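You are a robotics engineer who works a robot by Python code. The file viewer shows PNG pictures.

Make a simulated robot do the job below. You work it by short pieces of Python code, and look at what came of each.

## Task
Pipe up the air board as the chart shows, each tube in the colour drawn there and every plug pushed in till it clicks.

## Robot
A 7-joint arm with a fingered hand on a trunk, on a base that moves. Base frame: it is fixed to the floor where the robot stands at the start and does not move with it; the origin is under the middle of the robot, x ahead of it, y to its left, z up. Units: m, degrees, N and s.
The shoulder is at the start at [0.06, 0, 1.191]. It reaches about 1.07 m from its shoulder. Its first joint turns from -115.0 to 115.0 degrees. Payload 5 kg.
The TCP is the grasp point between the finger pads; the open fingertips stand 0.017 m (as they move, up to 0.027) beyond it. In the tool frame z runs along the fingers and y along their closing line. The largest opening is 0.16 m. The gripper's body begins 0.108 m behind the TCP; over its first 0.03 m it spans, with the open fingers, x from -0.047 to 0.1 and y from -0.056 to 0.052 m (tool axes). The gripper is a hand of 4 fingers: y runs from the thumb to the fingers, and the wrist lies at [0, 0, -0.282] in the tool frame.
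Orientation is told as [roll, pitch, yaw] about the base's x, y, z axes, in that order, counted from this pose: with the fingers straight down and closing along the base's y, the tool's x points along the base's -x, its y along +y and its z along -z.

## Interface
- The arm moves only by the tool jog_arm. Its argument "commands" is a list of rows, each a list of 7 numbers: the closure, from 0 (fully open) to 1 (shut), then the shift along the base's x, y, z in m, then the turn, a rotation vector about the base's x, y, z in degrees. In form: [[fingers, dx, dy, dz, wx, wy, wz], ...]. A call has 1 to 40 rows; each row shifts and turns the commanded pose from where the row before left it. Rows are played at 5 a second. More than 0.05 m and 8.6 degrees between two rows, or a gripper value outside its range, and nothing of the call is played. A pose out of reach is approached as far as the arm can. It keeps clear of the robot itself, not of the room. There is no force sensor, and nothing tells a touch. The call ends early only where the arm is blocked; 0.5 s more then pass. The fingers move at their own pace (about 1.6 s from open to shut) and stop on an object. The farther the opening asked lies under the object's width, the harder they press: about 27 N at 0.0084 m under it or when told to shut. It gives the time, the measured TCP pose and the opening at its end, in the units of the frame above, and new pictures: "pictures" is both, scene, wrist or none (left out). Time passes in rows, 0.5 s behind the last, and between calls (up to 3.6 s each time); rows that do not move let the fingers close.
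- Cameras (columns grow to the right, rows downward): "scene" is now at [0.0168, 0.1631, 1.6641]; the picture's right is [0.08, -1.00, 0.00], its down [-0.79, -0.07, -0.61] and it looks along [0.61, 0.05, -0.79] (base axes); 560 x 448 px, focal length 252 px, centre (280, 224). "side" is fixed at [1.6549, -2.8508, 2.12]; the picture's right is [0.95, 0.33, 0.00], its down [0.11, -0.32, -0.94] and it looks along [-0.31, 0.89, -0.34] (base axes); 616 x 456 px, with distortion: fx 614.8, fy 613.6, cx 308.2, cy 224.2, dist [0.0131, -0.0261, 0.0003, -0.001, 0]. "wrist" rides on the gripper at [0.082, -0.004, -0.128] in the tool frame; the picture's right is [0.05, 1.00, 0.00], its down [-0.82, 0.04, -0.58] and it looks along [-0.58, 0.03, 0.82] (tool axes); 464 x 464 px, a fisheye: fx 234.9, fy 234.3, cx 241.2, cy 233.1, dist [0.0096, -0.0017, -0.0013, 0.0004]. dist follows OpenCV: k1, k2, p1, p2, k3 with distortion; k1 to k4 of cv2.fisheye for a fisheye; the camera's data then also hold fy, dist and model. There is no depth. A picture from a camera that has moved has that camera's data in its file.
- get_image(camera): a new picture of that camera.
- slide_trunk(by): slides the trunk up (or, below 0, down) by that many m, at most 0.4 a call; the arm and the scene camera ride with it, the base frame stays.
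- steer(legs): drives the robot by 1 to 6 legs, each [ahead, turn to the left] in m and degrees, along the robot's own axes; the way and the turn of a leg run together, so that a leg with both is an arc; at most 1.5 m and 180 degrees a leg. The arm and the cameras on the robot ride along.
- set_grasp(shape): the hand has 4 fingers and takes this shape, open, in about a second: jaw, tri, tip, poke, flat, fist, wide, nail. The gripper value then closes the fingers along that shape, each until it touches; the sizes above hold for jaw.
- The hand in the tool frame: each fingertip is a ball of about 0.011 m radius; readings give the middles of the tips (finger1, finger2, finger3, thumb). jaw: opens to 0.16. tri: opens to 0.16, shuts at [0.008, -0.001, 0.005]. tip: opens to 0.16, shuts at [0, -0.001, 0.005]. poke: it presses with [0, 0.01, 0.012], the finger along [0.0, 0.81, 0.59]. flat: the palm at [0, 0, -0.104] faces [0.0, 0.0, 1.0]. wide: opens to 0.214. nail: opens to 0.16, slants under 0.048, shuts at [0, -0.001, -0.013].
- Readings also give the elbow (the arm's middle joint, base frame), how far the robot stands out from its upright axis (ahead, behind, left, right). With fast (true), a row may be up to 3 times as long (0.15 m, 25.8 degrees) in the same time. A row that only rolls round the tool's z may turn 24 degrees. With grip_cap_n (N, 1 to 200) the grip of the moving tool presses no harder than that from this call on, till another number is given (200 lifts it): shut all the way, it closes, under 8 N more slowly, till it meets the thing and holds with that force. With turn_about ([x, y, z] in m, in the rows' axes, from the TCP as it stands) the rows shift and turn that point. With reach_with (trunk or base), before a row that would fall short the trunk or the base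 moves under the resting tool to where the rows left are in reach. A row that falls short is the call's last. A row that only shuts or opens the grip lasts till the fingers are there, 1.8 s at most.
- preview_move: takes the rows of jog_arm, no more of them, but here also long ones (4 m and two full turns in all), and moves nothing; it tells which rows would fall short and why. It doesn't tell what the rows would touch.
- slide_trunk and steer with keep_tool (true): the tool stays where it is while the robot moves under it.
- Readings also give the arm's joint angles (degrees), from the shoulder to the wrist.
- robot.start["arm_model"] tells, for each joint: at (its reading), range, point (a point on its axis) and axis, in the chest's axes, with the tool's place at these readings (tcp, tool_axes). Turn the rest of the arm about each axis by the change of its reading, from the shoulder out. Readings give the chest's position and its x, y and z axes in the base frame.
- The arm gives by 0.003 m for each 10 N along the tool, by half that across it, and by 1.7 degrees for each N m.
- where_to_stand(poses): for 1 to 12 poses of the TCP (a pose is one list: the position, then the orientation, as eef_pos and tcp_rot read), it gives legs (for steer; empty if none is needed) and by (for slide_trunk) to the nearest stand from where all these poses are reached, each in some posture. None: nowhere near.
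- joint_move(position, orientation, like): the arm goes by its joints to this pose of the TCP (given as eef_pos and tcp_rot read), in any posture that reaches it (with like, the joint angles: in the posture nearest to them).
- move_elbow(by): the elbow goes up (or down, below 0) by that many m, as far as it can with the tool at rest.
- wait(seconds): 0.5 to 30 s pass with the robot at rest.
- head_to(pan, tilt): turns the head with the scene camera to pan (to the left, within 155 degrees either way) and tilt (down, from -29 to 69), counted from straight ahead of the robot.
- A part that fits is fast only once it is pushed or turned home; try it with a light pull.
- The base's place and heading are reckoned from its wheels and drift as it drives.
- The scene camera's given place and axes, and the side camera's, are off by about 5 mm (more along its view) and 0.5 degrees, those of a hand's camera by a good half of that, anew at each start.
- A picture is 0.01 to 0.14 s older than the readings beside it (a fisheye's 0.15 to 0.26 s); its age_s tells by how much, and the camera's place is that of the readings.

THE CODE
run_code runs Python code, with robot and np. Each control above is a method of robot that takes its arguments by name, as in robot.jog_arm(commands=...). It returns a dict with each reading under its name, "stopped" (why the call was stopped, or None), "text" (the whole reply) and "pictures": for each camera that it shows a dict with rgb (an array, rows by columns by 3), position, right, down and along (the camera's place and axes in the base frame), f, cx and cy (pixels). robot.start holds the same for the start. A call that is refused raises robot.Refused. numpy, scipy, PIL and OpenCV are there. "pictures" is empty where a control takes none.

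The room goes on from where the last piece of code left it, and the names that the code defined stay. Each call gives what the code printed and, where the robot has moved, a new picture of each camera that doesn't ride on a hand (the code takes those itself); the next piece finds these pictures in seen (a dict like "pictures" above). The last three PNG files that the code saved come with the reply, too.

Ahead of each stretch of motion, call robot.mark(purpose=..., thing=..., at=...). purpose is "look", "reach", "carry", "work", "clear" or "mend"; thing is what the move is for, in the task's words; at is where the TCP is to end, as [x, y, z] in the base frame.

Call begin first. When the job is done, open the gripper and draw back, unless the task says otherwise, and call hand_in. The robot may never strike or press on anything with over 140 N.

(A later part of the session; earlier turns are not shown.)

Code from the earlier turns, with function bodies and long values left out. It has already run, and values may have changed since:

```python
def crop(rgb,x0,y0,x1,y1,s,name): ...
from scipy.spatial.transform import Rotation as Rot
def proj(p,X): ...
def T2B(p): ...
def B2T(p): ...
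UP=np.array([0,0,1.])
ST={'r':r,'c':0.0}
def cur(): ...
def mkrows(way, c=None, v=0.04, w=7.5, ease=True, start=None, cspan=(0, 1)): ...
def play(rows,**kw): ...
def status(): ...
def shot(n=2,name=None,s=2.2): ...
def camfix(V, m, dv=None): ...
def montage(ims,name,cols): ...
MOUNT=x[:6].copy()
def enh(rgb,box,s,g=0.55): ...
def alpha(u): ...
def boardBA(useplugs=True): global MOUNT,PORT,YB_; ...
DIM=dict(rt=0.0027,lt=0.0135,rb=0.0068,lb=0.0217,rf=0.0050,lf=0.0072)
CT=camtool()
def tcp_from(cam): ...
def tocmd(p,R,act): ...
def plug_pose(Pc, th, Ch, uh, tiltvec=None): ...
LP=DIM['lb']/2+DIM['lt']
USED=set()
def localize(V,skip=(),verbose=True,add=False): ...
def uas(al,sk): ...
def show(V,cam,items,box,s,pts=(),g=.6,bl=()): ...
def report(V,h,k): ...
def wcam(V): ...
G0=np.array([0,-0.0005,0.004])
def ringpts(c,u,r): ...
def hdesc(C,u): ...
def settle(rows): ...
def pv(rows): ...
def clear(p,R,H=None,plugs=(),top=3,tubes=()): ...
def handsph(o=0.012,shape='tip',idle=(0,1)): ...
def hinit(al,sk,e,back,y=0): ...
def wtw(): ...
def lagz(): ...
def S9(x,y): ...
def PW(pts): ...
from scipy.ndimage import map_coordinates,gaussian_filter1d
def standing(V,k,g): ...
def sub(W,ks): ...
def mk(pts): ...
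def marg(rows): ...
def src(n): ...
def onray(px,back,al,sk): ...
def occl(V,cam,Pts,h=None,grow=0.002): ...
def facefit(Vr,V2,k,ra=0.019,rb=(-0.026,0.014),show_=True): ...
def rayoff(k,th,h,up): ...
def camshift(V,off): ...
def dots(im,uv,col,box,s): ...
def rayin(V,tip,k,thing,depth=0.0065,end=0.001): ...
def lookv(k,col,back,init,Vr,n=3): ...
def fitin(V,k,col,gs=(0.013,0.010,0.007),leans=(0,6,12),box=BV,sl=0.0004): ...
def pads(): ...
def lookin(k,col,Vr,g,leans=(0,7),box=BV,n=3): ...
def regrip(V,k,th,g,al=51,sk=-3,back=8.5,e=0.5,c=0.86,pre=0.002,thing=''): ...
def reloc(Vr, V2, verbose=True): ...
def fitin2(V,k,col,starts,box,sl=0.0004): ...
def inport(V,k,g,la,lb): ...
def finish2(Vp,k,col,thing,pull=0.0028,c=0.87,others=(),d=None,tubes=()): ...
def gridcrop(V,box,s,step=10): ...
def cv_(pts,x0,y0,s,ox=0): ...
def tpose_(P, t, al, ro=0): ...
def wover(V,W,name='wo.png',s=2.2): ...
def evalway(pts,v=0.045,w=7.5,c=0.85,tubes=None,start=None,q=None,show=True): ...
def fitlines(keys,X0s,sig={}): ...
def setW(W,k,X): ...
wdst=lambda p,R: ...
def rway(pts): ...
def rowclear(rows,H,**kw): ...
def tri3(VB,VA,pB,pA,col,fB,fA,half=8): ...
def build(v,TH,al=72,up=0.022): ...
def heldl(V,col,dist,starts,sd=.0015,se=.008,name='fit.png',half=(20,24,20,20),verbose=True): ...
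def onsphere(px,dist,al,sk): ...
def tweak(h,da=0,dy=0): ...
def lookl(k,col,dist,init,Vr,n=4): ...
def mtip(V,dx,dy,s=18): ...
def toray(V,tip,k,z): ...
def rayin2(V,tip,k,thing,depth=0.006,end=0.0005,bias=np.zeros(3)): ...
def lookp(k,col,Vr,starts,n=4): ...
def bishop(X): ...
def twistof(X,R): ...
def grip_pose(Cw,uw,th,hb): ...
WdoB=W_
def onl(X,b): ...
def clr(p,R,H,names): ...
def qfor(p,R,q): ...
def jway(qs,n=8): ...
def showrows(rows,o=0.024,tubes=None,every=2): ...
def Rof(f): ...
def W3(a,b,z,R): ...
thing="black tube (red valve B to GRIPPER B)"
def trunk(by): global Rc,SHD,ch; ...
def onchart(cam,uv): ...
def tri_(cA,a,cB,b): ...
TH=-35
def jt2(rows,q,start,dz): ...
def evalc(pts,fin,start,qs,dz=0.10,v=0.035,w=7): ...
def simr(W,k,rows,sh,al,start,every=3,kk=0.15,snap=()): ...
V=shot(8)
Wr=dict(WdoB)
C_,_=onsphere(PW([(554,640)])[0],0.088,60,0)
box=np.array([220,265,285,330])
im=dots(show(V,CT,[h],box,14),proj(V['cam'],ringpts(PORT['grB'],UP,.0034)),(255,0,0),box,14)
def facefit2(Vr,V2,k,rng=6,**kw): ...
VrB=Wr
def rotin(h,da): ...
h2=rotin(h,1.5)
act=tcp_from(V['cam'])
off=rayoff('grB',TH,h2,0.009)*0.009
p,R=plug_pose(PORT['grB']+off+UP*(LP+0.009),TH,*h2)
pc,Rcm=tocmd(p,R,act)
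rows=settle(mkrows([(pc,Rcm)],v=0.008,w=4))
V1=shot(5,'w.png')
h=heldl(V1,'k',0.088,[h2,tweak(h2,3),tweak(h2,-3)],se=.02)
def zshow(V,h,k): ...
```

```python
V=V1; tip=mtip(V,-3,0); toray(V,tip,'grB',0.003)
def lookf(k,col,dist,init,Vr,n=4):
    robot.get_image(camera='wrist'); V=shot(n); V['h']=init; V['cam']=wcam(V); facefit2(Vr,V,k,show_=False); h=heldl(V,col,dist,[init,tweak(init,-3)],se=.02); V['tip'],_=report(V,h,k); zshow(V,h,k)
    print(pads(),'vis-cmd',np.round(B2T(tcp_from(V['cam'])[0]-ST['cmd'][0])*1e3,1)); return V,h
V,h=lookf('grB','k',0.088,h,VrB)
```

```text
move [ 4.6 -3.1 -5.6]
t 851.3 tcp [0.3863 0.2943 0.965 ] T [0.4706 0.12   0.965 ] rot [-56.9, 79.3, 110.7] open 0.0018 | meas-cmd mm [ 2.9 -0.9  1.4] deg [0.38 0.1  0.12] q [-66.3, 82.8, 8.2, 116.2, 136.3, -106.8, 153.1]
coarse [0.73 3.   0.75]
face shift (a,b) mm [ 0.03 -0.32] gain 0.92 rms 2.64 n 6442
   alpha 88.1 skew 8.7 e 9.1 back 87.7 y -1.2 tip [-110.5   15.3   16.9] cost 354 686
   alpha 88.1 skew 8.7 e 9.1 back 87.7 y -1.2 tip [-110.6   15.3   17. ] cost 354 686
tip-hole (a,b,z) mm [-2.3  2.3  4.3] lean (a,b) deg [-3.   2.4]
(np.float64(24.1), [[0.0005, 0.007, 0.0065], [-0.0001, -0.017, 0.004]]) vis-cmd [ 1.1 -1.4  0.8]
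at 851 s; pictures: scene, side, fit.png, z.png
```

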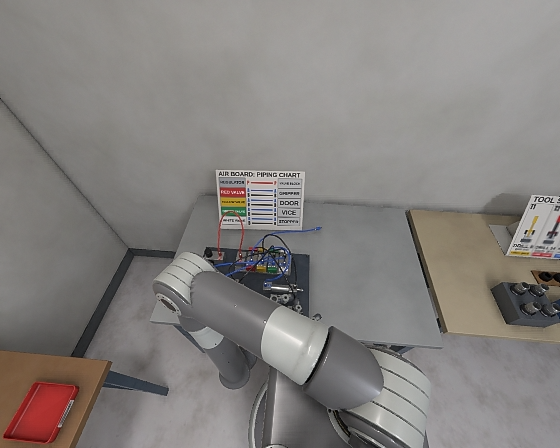

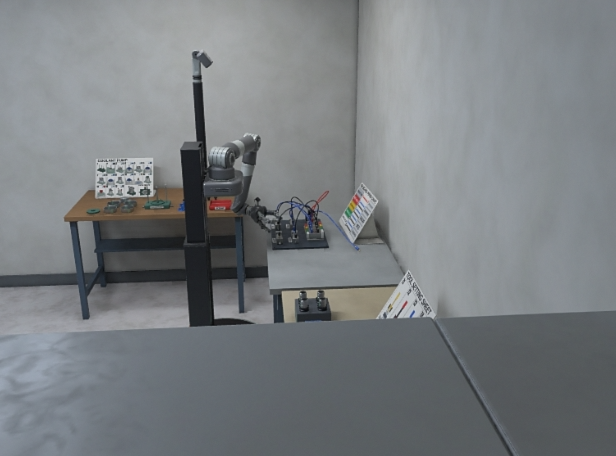

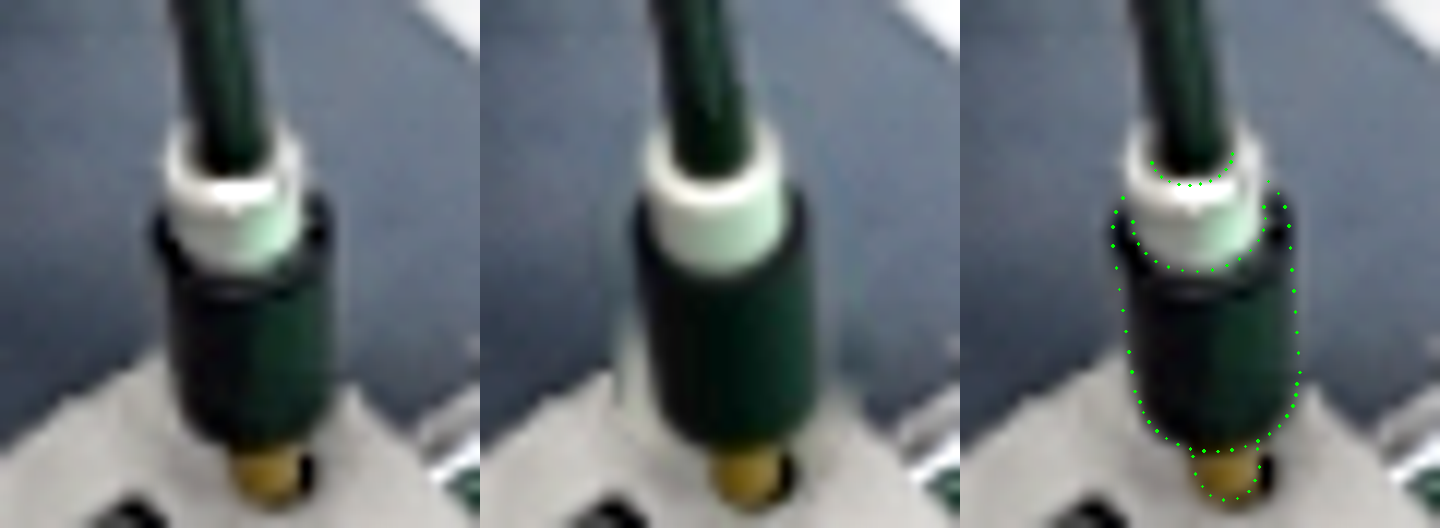

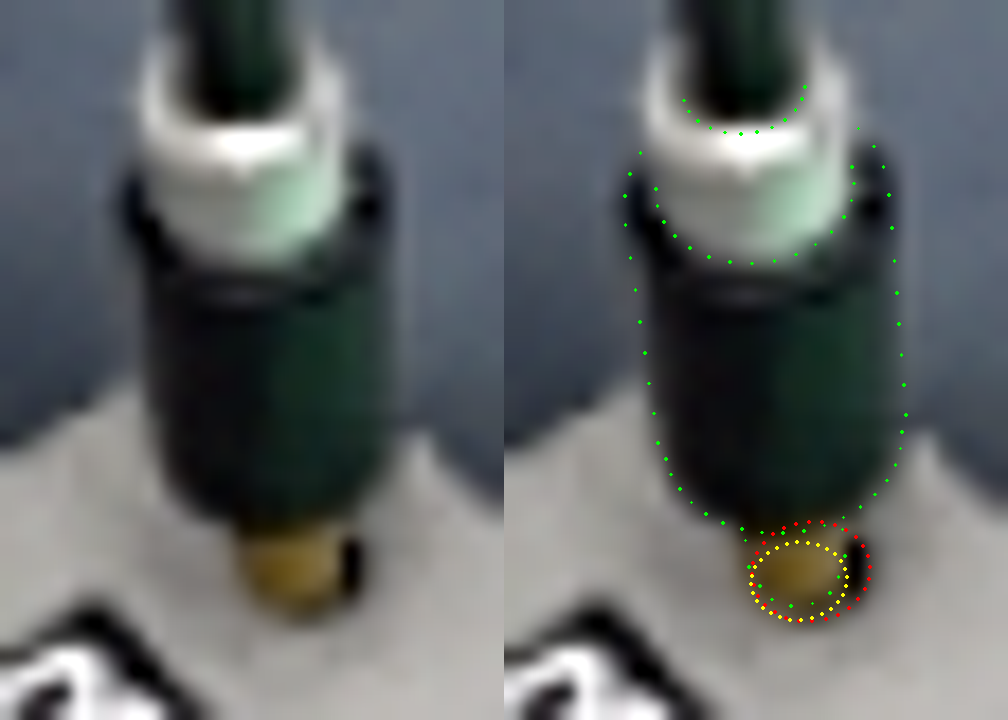

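```python
Vh=V; hh=h; tip=mtip(V,-4,0); rayin2(V,tip,'grB',thing,depth=0.0055,end=0.001)
V,h=lookf('grB','k',0.088,h,VrB)
```

```text
t 852.7 tcp [0.3894 0.2938 0.9548] T [0.4732 0.1183 0.9548] rot [-57.1, 79.5, 110.6] open 0.0018 | meas-cmd mm [2.5 0.1 0.9] deg [ 0.21 -0.01  0.22] q [-66.2, 84.2, 7.7, 114.9, 135.5, -106.3, 152.9]
coarse [0.71 2.25 0.75]
face shift (a,b) mm [ 0.43 -0.1 ] gain 0.90 rms 2.65 n 6250
   alpha 77.7 skew 5.9 e -6.7 back 87.4 y 5.5 tip [-109.5   16.5   21. ] cost 546 695
   alpha 77.7 skew 5.8 e -6.5 back 87.6 y 5.7 tip [-109.7   16.5   21.1] cost 550 695
tip-hole (a,b,z) mm [ 3.2 -3.8 -4.3] lean (a,b) deg [ 7.  -1.4]
(np.float64(24.1), [[0.0005, 0.007, 0.0065], [-0.0001, -0.017, 0.004]]) vis-cmd [ 1.3 -1.2  1.5]
at 853 s; pictures: scene, side, fit.png, z.png
```

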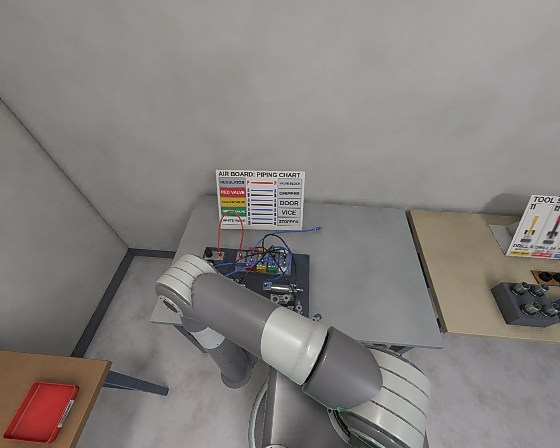

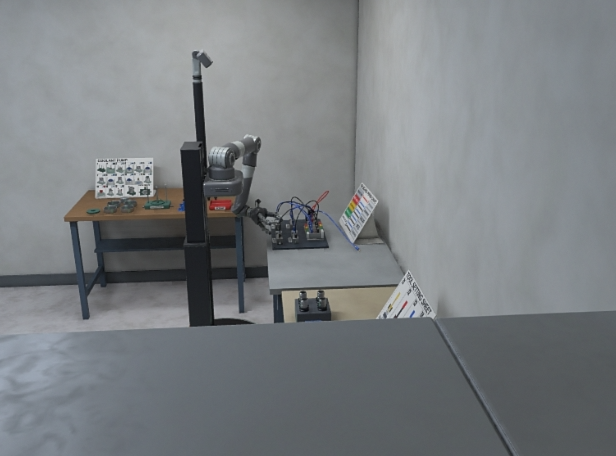

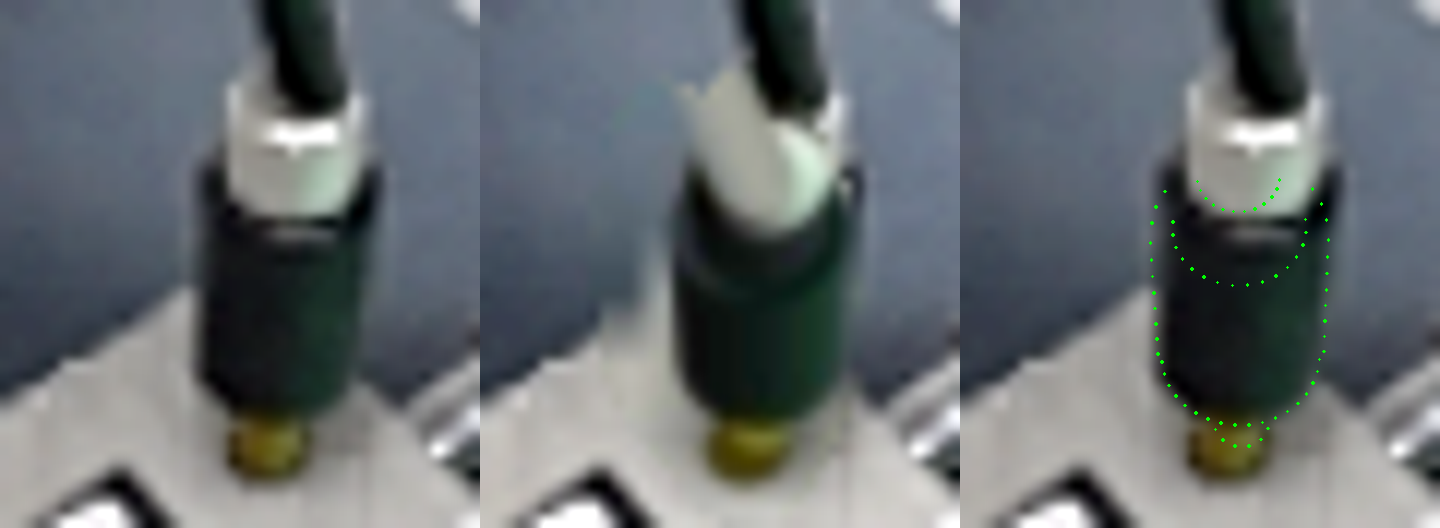

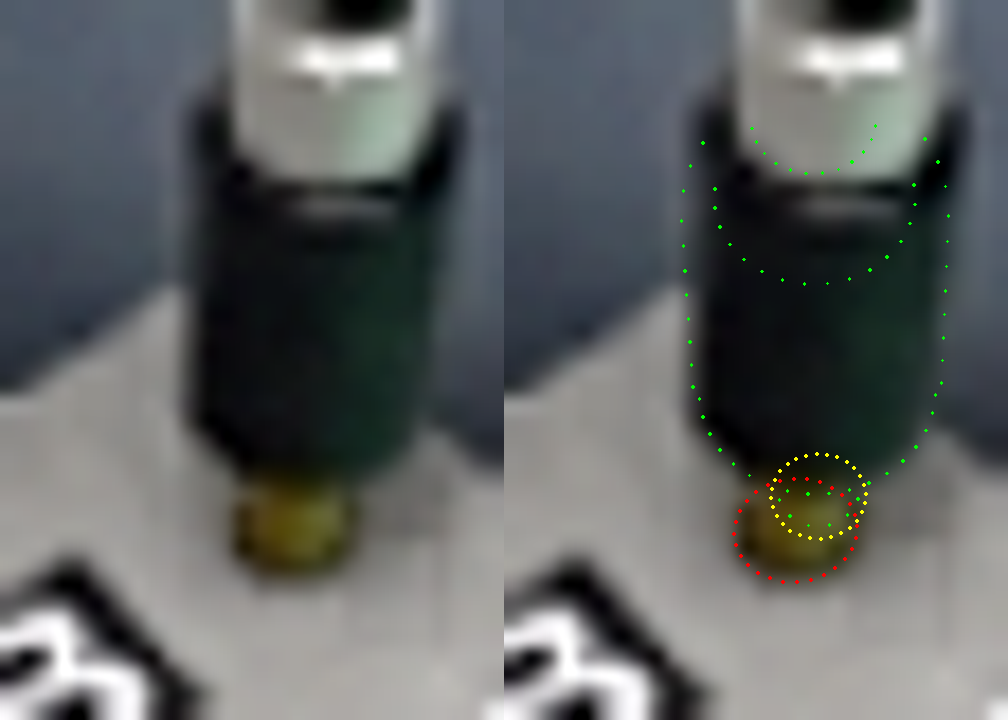

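```python
def boxp(V,k):
    c=proj(V['cam'],PORT[k]); sc=0.26/np.linalg.norm(V['cam']['position']-PORT[k]); return np.array([c[0]-20*sc,c[1]-38*sc,c[0]+20*sc,c[1]+11*sc]).astype(int)
f=fitin2(V,'grB','k',[(0.011,0,10),(0.011,-6,12),(0.009,-6,12),(0.012,3,8)],boxp(V,'grB'),sl=0.0003)
print('dist',np.linalg.norm(f['C']-G0)); crop(V['rgb'],0,0,464,464,2.2,'w.png')
```

```text
gap 10.5 lean(a,b) [-3.4 11.1] alpha 93.5 skew 1.7 e 18.3 back 84.1 y 12.2 tip [-109.    15.    15.6] cost 483
gap 10.6 lean(a,b) [-3.2 11.5] alpha 93.6 skew 1.4 e 18.3 back 83.9 y 12.8 tip [-108.9   14.9   15.6] cost 482
gap 10.4 lean(a,b) [-3.4 11.1] alpha 93.5 skew 1.8 e 18.4 back 84.2 y 12.1 tip [-109.    15.1   15.7] cost 485
gap 10.4 lean(a,b) [-3.3 11.2] alpha 93.5 skew 1.6 e 18.4 back 84.2 y 12.4 tip [-109.    15.    15.7] cost 481
dist 0.08704329334912893
at 853 s; pictures: fit.png, w.png
```

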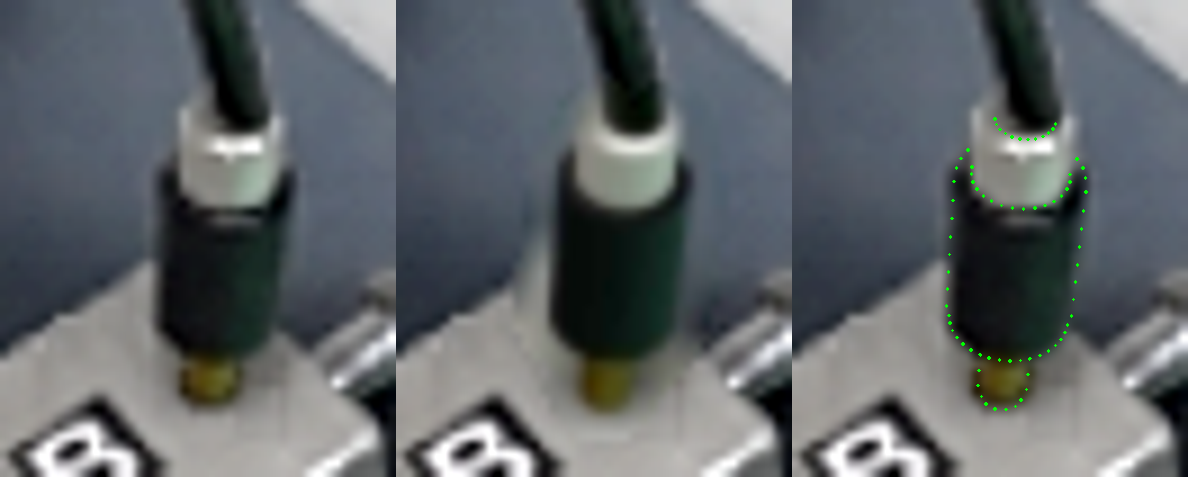

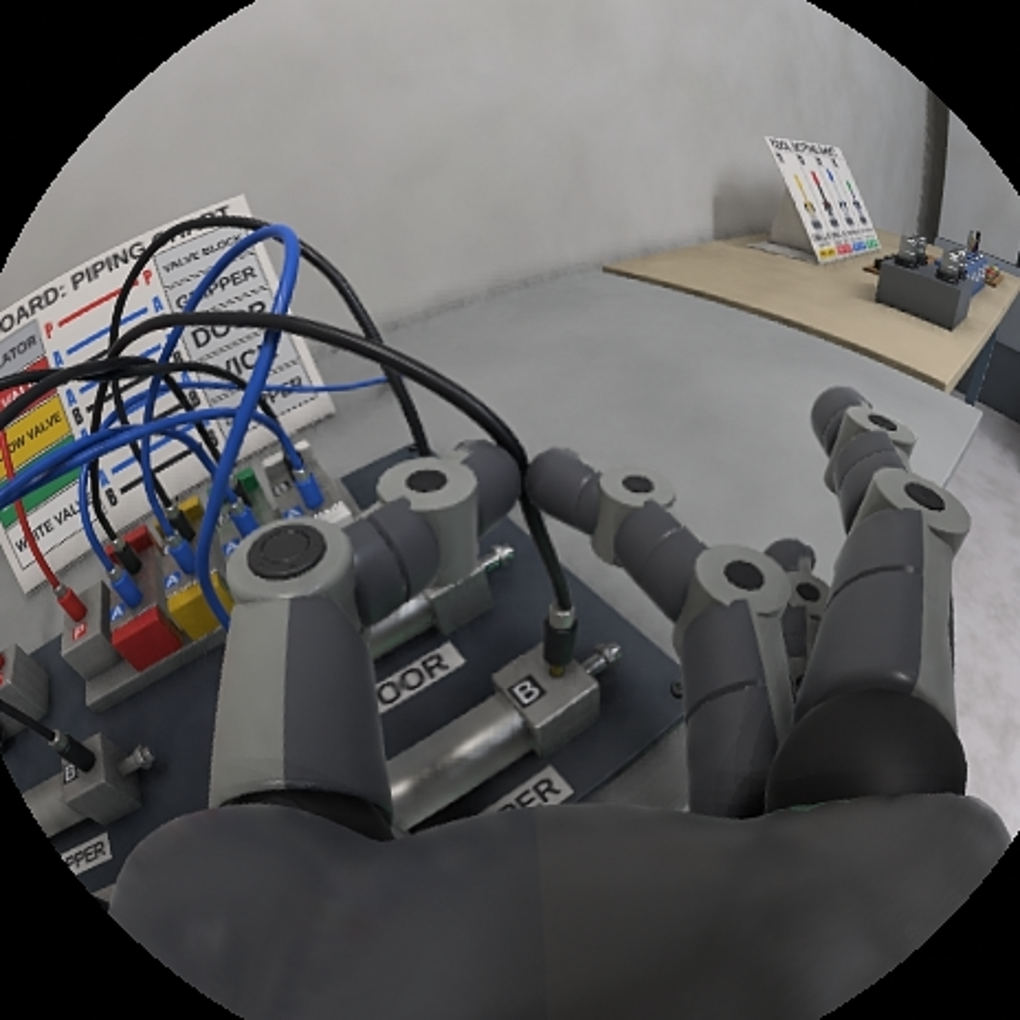

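```python
Vin=V; yv=ST['cmd'][1][:,1]*[1,1,0]; yv/=np.linalg.norm(yv)
hb=hinit(53,-3,0.8,8,-1.0); gp=plug_pose(PORT['grB']+UP*(0.0105+DIM['lb']/2),TH,*hb)
robot.mark(purpose='reach',thing="black tube's plug at GRIPPER B",at=[float(x) for x in gp[0]])
cs=[0.965,0.935,0.905,0.875,0.84,0.80,0.76,0.72]
rows=[[c]+list(map(float,-yv*(0.0 if i<3 else 0.002)-UP*0.0002))+[0,0,0] for i,c in enumerate(cs)]
play(settle(rows)); status(); print(pads())
robot.get_image(camera='wrist'); V=shot(4,'w.png')
```

```text
t 855.3 tcp [0.3913 0.303  0.9534] T [0.4786 0.126  0.9534] rot [-57.1, 79.9, 110.4] open 0.0443 | meas-cmd mm [ 2.1 -0.4  1.1] deg [-0.16 -0.15  0.02] q [-66.2, 84.3, 7.4, 113.5, 135.8, -106.7, 151.4]
(np.float64(68.1), [[-0.0002, 0.0328, 0.0063], [0.0, -0.0353, 0.0039]])
at 855 s; pictures: scene, side, w.png
```

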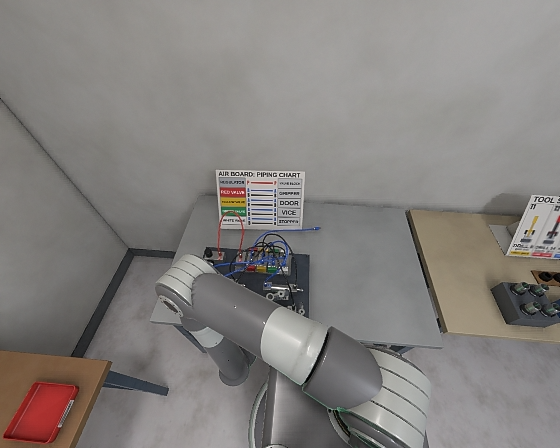

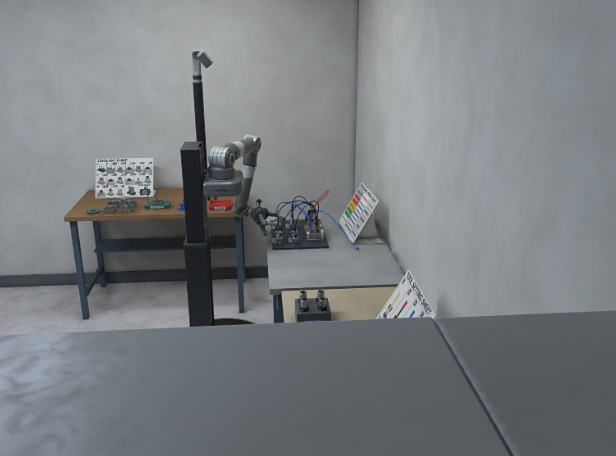

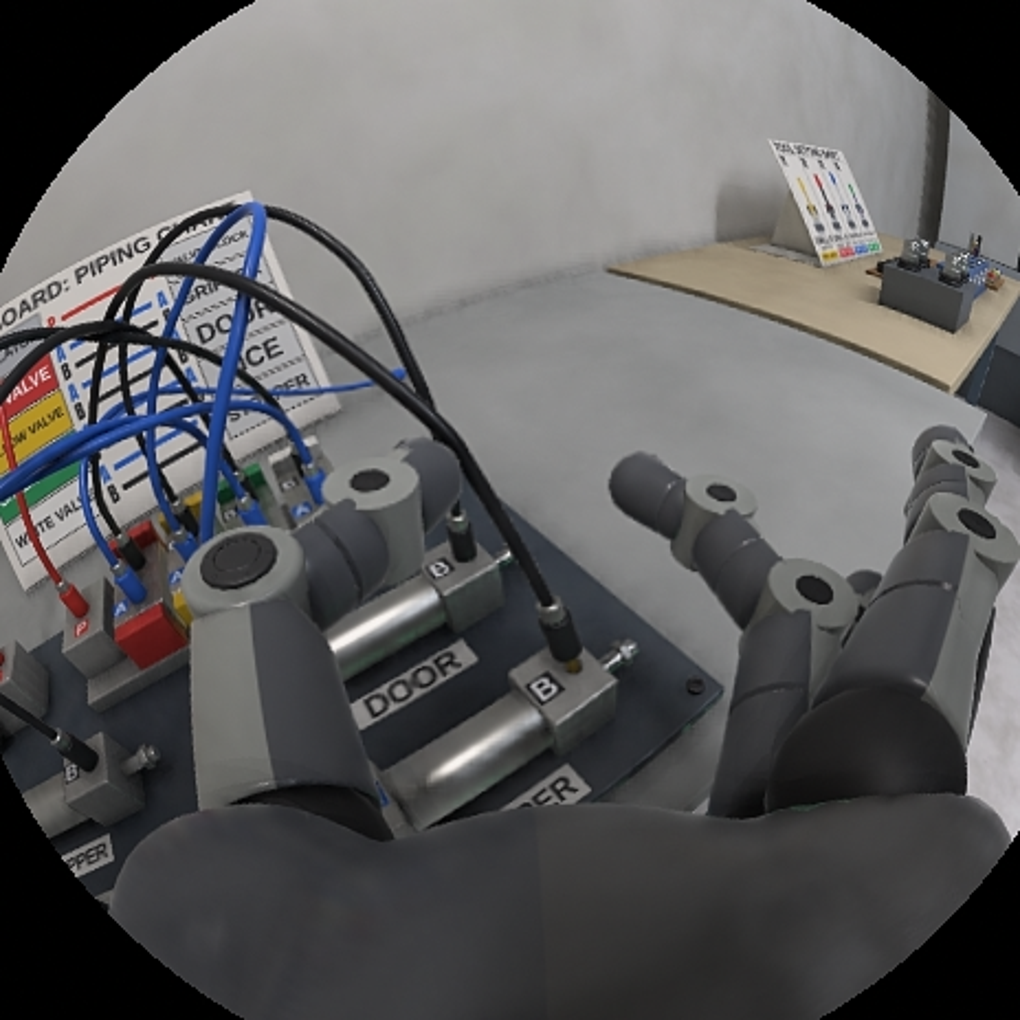

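```python
V['cam']=wcam(V); V['h']=inport(V,'grB',0.0105,-8,-6); facefit2(VrB,V,'grB',show_=False)
f=fitin2(V,'grB','k',[(0.011,-8,-6),(0.011,-12,-3),(0.010,-4,-10)],boxp(V,'grB')+[-4,0,0,0],sl=0.0003)
p,R=tcp_from(V['cam']); C,u=V['h']; print('tube line in tool at 69 mm',np.round((C-u*0.088)*1e3,1))
enh(V['rgb'],np.array([160,160,280,320]),7,.6).save('b.png')
```

```text
coarse [0.74 2.25 0.75]
face shift (a,b) mm [ 0.17 -0.2 ] gain 0.89 rms 2.87 n 5956
gap 17.9 lean(a,b) [ -1.3 -10.1] alpha 79.4 skew 17.5 e -7.7 back 75.1 y -8.5 tip [-97.4  21.   13.9] cost 826
gap 11.3 lean(a,b) [-15.3  -4.2] alpha 95.3 skew 20.9 e 18.6 back 79.5 y -13.6 tip [-103.6   23.    14.5] cost 531
gap 17.8 lean(a,b) [ -1.4 -10. ] alpha 79.5 skew 17.5 e -7.5 back 75.3 y -8.5 tip [-97.5  21.   14. ] cost 835
tube line in tool at 69 mm [  0.9 -17.1  24.1]
at 855 s; pictures: fit.png, b.png
```

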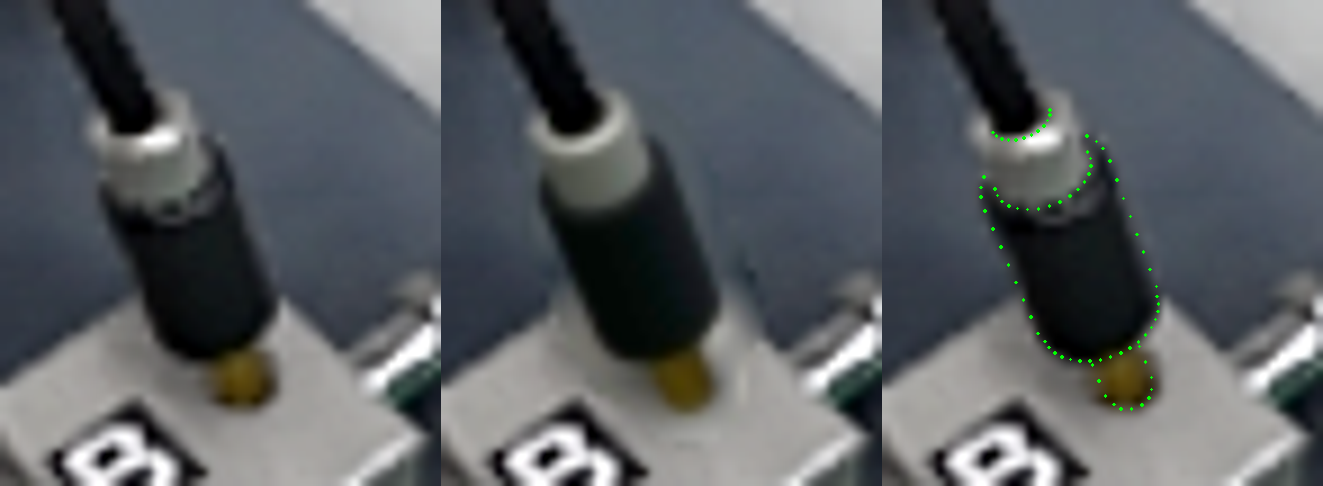

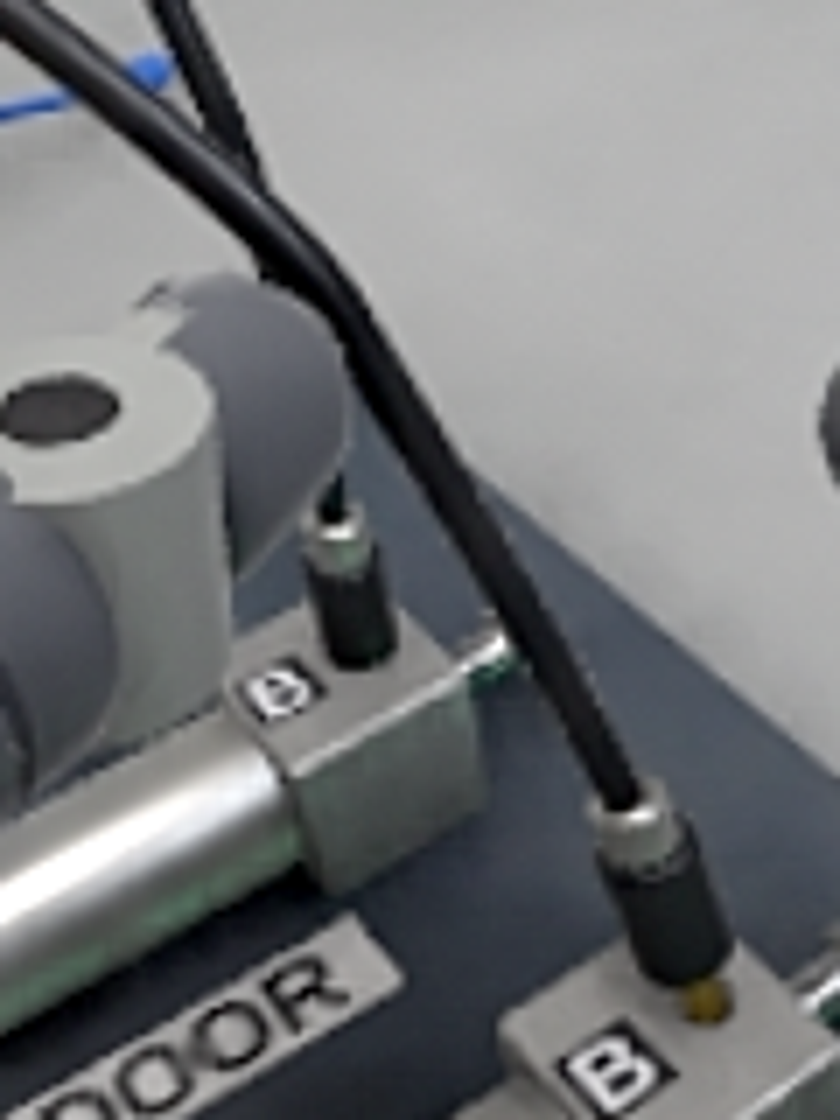

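```python
act=tcp_from(V['cam']); Cw=act[0]+act[1]@C; uw=act[1]@u
hb=hinit(60,2,0.8,8.5,-1.0); p,R=grip_pose(Cw,uw,TH,hb); z=B2T(R[:,2]); print(B2T(p),'tilt %.0f'%np.degrees(np.arccos(-z[2])),'y tilt %.1f'%np.degrees(np.arcsin(R[2,1])),clear(p,R,handsph(0.044),plugs=USED))
pc,Rcm=tocmd(p,R,act); p0_,R0_=ST['cmd']
rows=settle(mkrows([(pc,Rcm)],c=0.74,v=0.014,w=5.5)); 
# clearance of the pads from the leaning tube on the way
line=np.array([Cw-uw*s for s in np.arange(0.02,0.10,0.004)]); pp,RR=act; 
for row in rows:
    pp=pp+row[1:4]; RR=Rot.from_rotvec(np.radians(row[4:7])).as_matrix()@RR; L=(np.vstack([line,Cw])-pp)@RR; i=np.argmin(np.abs((L-G0)@np.array([0.9,0,-0.4]))); print(np.round(L[i]*1e3),clear(pp,RR,handsph(0.042),top=1,plugs=USED,tubes=[('own',line)]))
print(marg(rows)[0],pv(rows))
```

```text
[0.4822 0.1204 0.8798] tilt 51 y tilt 10.6 [(11.8, 'grBh', 'th0'), (17.4, 'grbar', 'th0'), (32.3, 'grrod', 'f2n')]
[ 10. -19.  23.] [(9.7, 'own', 'th0')]
[  6. -15.  20.] [(9.2, 'own', 'th0')]
[  5. -13.  17.] [(9.4, 'own', 'th0')]
[  3. -10.  15.] [(10.0, 'own', 'th0')]
[ 5. -8. 12.] [(11.1, 'own', 'th0')]
[ 3. -6. 10.] [(12.4, 'own', 'th0')]
[ 3. -4.  7.] [(13.9, 'own', 'th0')]
[ 7. -3.  2.] [(16.0, 'own', 'th0')]
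[-7. -1.  9.] [(11.7, 'grBh', 'th0')]
[-7. -1.  9.] [(11.7, 'grBh', 'th0')]
[ 47.315   71.2587 124.1816  25.0236  30.0624  58.2435  21.9689] every row is in reach
at 855 s; pictures: scene, side
```

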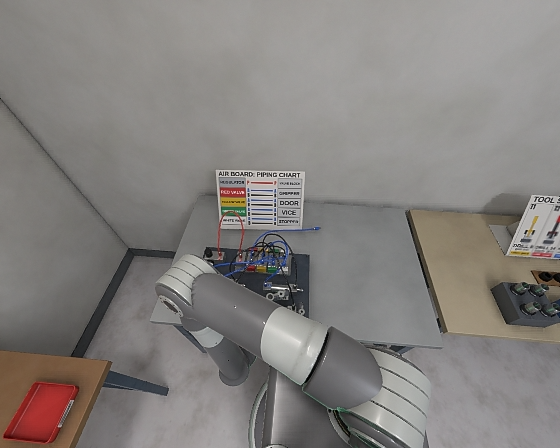

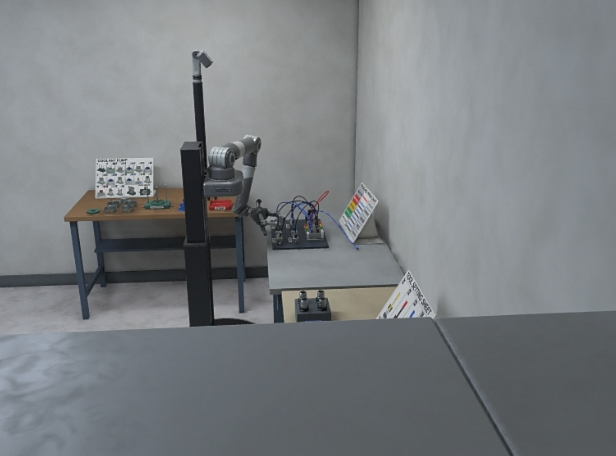

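```python
hb=hinit(60,4,0.8,8.5,-1.0); p,R=grip_pose(Cw,uw,TH,hb); pc,Rcm=tocmd(p,R,act)
rows=settle(mkrows([(pc,Rcm)],c=0.76,v=0.014,w=5.5)); play(rows); status(); print(pads())
robot.get_image(camera='wrist'); V2=shot(4,'w.png'); V2['cam']=wcam(V2); V2['h']=inport(V2,'grB',0.011,-15,-4); facefit2(VrB,V2,'grB')
bx=np.array([216,188,272,248]); f=fitin2(V2,'grB','k',[(0.011,-15,-4),(0.011,-18,-8),(0.0105,-10,-6)],bx,sl=0.0003)
```

```text
t 857.3 tcp [0.3964 0.3013 0.8809] T [0.4826 0.1225 0.8809] rot [13.6, 49.3, 176.5] open 0.0383 | meas-cmd mm [1.3 0.3 1. ] deg [-0.03 -0.13  0.19] q [-34.4, 76.9, 22.8, 121.9, 106.5, -89.6, 121.0]
(np.float64(61.8), [[-0.0002, 0.0298, 0.0064], [-0.0003, -0.0319, 0.0039]])
coarse [0.86 0.75 0.75]
face shift (a,b) mm [-0.07 -0.16] gain 0.92 rms 2.03 n 6007
gap 9.4 lean(a,b) [-17.   -3.6] alpha 61.8 skew 4.7 e 1.2 back 12.2 y -0.3 tip [-31.6   2.3  22.3] cost 735
gap 9.3 lean(a,b) [-17.1  -3.6] alpha 61.9 skew 4.8 e 1.3 back 12.3 y -0.3 tip [-31.6   2.3  22.3] cost 736
gap 10.4 lean(a,b) [-10.3  -6.3] alpha 54.8 skew 2.6 e -2.8 back 11.1 y 1.2 tip [-30.5   2.4  22.1] cost 1341
at 857 s; pictures: scene, side, w.png, face.png, fit.png
```

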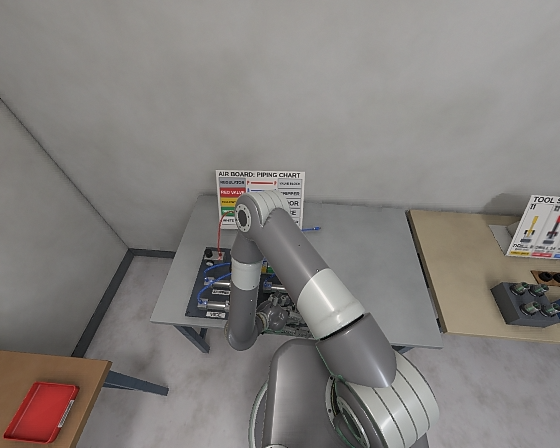

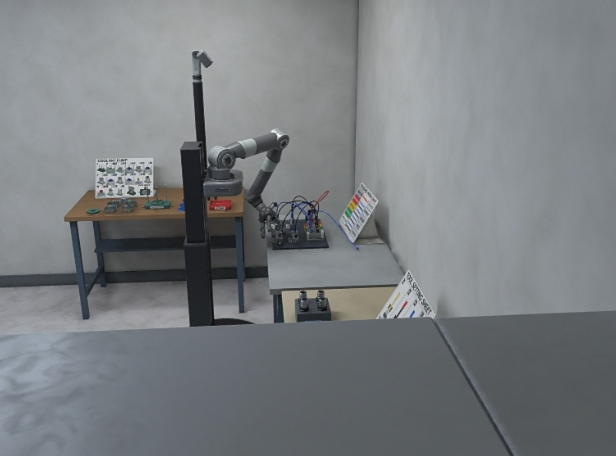

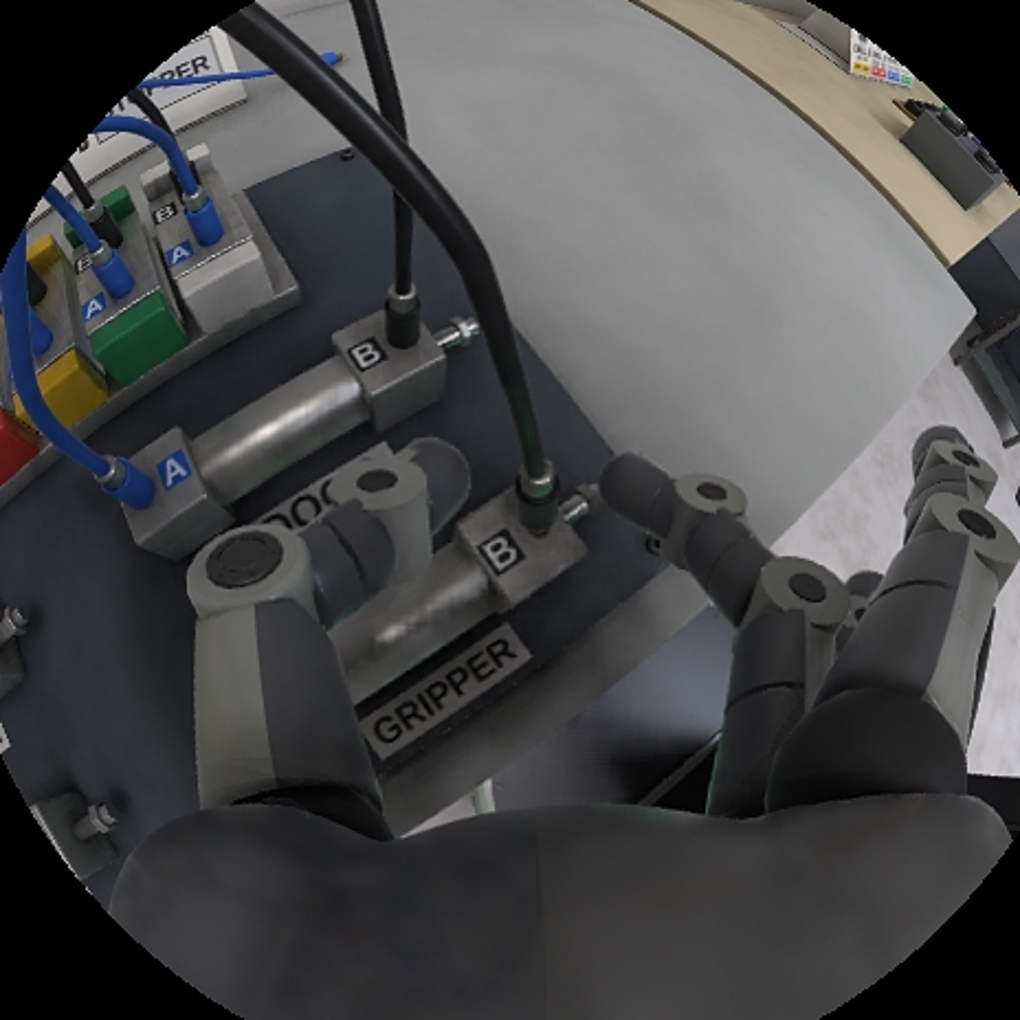

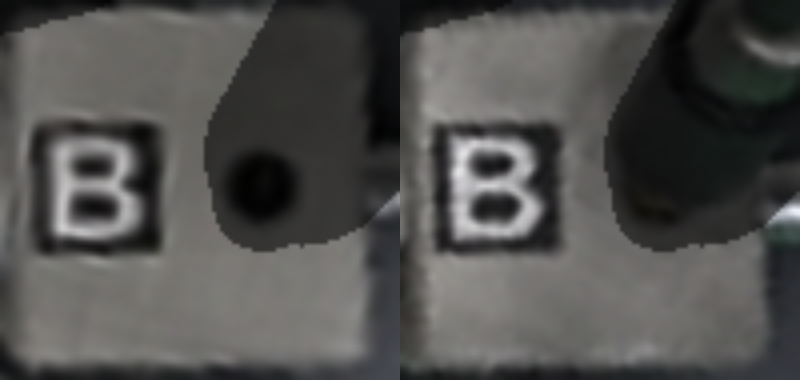

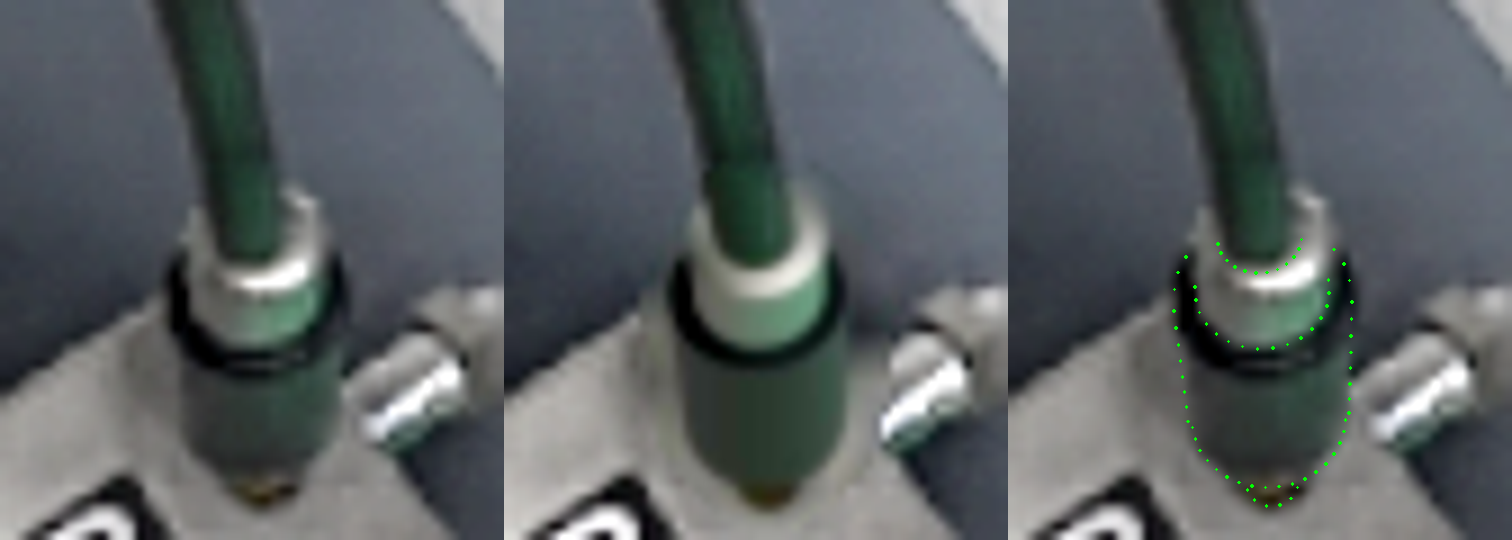

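```python
V=V2; C,u=V['h']; act=tcp_from(V['cam']); hb=hinit(alpha(u),np.degrees(np.arcsin(u[1])),0.9,9.8,-0.9)
d_=act[1]@(C-hb[0]); print(np.round(B2T(d_)*1e3,1))
play([[0.82]+list(map(float,d_))+[0,0,0],[0.86,0,0,0,0,0,0],[1,0,0,0,0,0,0]],grip_cap_n=200); status(); print(pads())
robot.get_image(camera='wrist'); V3=shot(4,'w.png'); V3['h']=inport(V3,'grB',0.0105,-15,-4) if 'cam' in V3 else None; V3.pop('h'); reloc(V,V3)
f=fitin2(V3,'grB','k',[(0.010,-16,-4),(0.010,-12,0),(0.0105,-18,-2)],bx,sl=0.0003)
```

```text
[-0.9 -0.9 -2.3]
t 858.9 tcp [0.3967 0.2996 0.8773] T [0.4822 0.1208 0.8773] rot [13.6, 49.3, 176.5] open 0.0175 | meas-cmd mm [ 2.  -0.3 -0.3] deg [-0.03 -0.13  0.19] q [-34.5, 77.3, 22.6, 121.8, 106.2, -89.5, 121.3]
(np.float64(30.5), [[-0.0004, 0.0125, 0.0039], [-0.0003, -0.0179, 0.0021]])
reloc n 107 inliers 100 median 0.15 dv [ 1.79 -1.57 -0.96  1.13 -0.25  0.31]
gap 8.8 lean(a,b) [-16.   -7.7] alpha 57.5 skew 6.9 e -0.7 back 7.7 y -2.3 tip [-27.5   1.   20.7] cost 520
gap 6.4 lean(a,b) [-10.4  -1. ] alpha 57.0 skew -2.1 e -0.8 back 10.2 y 1.9 tip [-29.4   0.1  22.2] cost 990
gap 7.4 lean(a,b) [-16.9  -4.5] alpha 60.1 skew 4.8 e 0.8 back 9.2 y -1.3 tip [-28.7   1.   21.4] cost 881
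at 859 s; pictures: scene, side, w.png, fit.png
```

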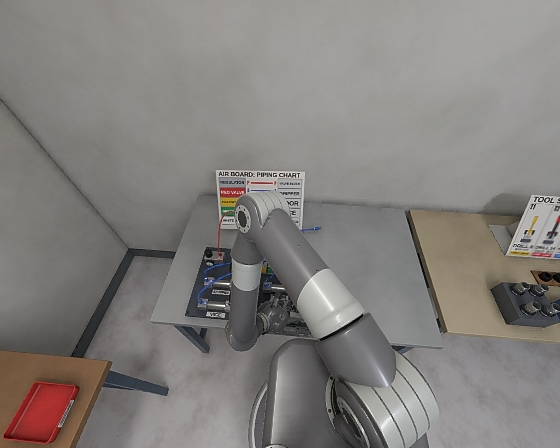

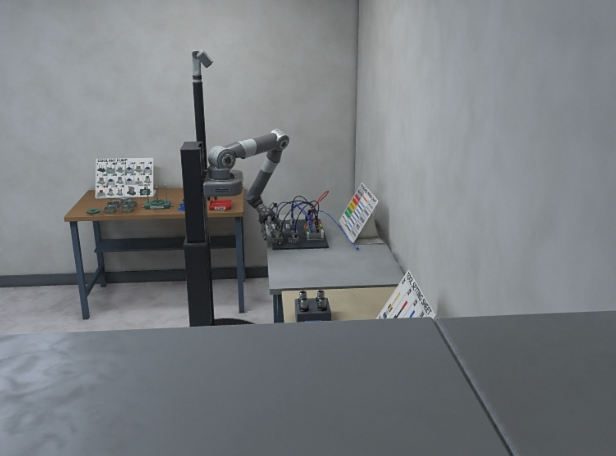

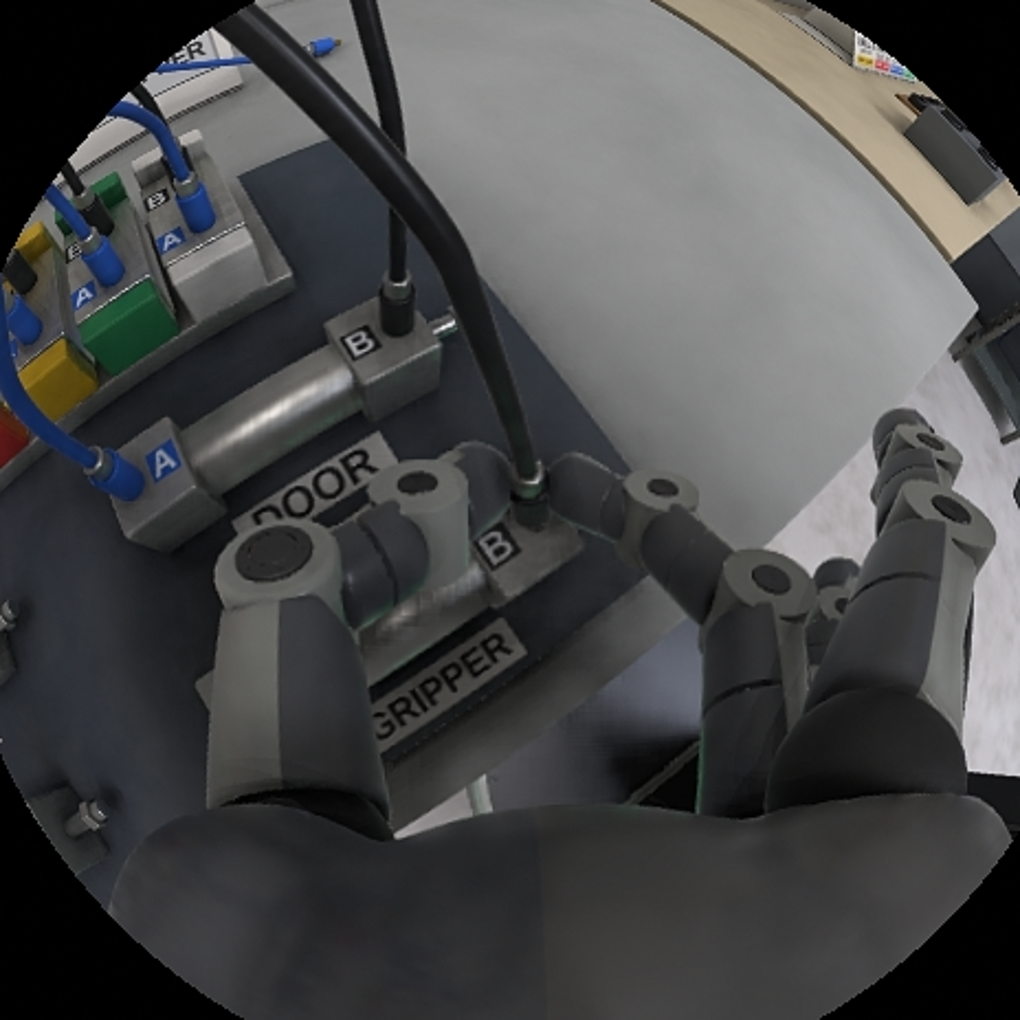

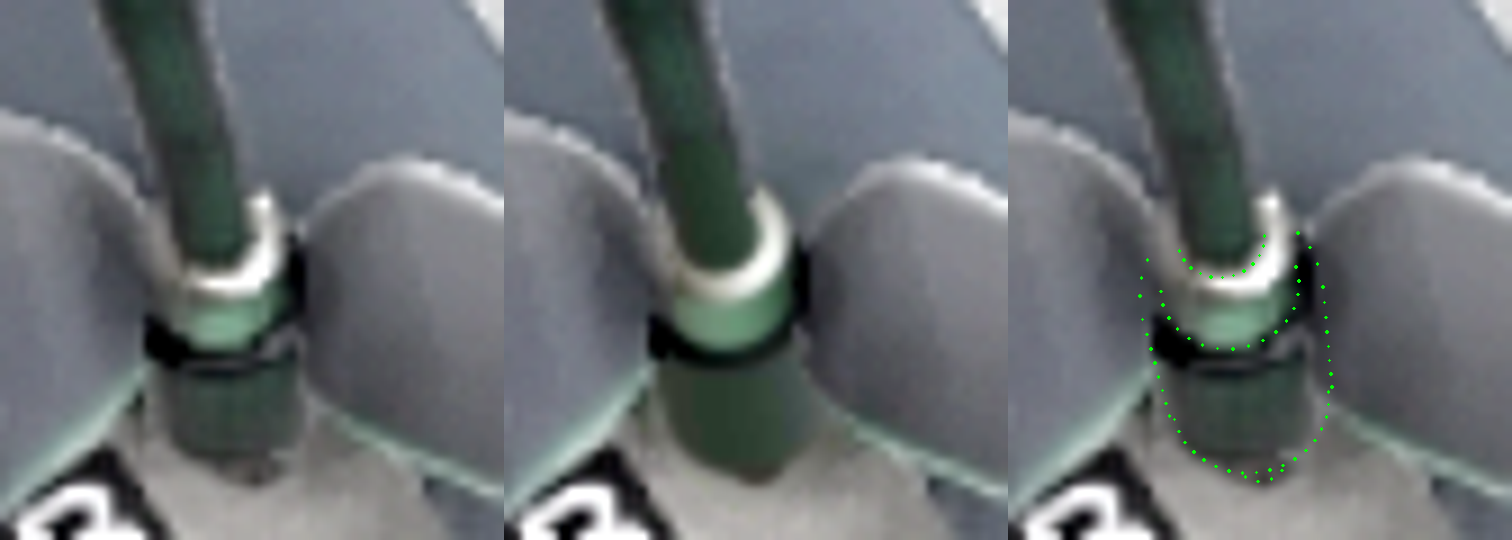

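```python
V=V3; V['h']=inport(V,'grB',0.0105,-16,-7); camshift(V,facefit(VrB,V,'grB',show_=False)); f=fitin2(V,'grB','k',[(0.0095,-16,-7.5)],bx,sl=0.0003)
C,u=V['h']; act=tcp_from(V['cam']); Gp=(V['tips'][1]+V['tips'][3])/2; Ga=C+u*((Gp-C)@u); hgt=np.linalg.norm(act[0]+act[1]@Ga-PORT['grB'])
print('pinch',np.round(Gp*1e3,1),'axis pt',np.round(Ga*1e3,1),'rel port',np.round(B2T(act[0]+act[1]@Ga-PORT['grB'])*1e3,1),hgt)
u2=uas(54,0); p,R=plug_pose(PORT['grB']+UP*(hgt-0.0008),TH,(Ga+Gp)/2,u2)
print('move',np.round(B2T(p-act[0])*1e3,1),'rot',np.round(np.degrees(B2T(Rot.from_matrix(R@act[1].T).as_rotvec())),1),clear(p-UP*0.0105,R,handsph(0.014),plugs=USED))
pc,Rcm=tocmd(p,R,act); rows=settle(mkrows([(pc,Rcm)],v=0.003,w=3)); print(len(rows),pv(rows))
thing="black tube's plug (red valve B to GRIPPER B)"
robot.mark(purpose='work',thing=thing,at=[float(x) for x in p-UP*0.0105])
play(rows); status(); print(pads(),lagz(),wtw())
robot.get_image(camera='wrist'); V2=shot(3,'w.png'); V2['cam']=wcam(V2); V2['h']=standing(V2,'grB',0.01); facefit2(VrB,V2,'grB',show_=False)
print('vis',np.round(B2T(tcp_from(V2['cam'])[0]-p)*1e3,1))
f=fitin2(V2,'grB','k',[(0.009,0,0),(0.010,-3,-2)],bx)
```

```text
face shift (a,b) mm [0.01 0.02] gain 1.03 rms 2.26 n 4359
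gap 9.0 lean(a,b) [-16.1  -7.8] alpha 57.5 skew 7.0 e -0.8 back 7.5 y -2.3 tip [-27.4   1.1  20.5] cost 522
pinch [-0.4 -2.7  3. ] axis pt [-0.2 -2.9  3.2] rel port [ 7.7  3.7 26.6] 0.02790255446314775
move [-7.9 -4.  -0.1] rot [ 4.6 -9.3  2.1] [(2.6, 'grBh', 'th0'), (6.6, 'grbar', 'th0'), (13.0, 'grrod', 'f2n')]
6 every row is in reach
t 860.4 tcp [0.392  0.2938 0.8781] T [0.4756 0.1173 0.8781] rot [-0.8, 54.9, 167.0] open 0.017 | meas-cmd mm [3.  0.7 0.6] deg [ 0.09 -0.11 -0.11] q [-41.6, 80.2, 18.5, 124.1, 103.0, -93.0, 139.1]
(np.float64(30.2), [[0.0, 0.0123, 0.0031], [-0.0003, -0.0179, 0.0021]]) 0.29663455538949696 [-0.12  0.09 -0.11]
coarse [0.7 3.  0. ]
face shift (a,b) mm [ 0.43 -0.16] gain 0.95 rms 2.45 n 3645
vis [-0.2  0.4  2.6]
gap 13.2 lean(a,b) [-0.3 -2.5] alpha 53.9 skew 2.6 e -1.5 back 5.3 y -2.7 tip [-25.   -1.9  20.3] cost 526
gap 9.9 lean(a,b) [-1.9 -0.9] alpha 56.1 skew 2.3 e -0.1 back 8.7 y -2.7 tip [-27.6  -1.9  22.4] cost 511
at 861 s; pictures: scene, side, w.png, fit.png
```

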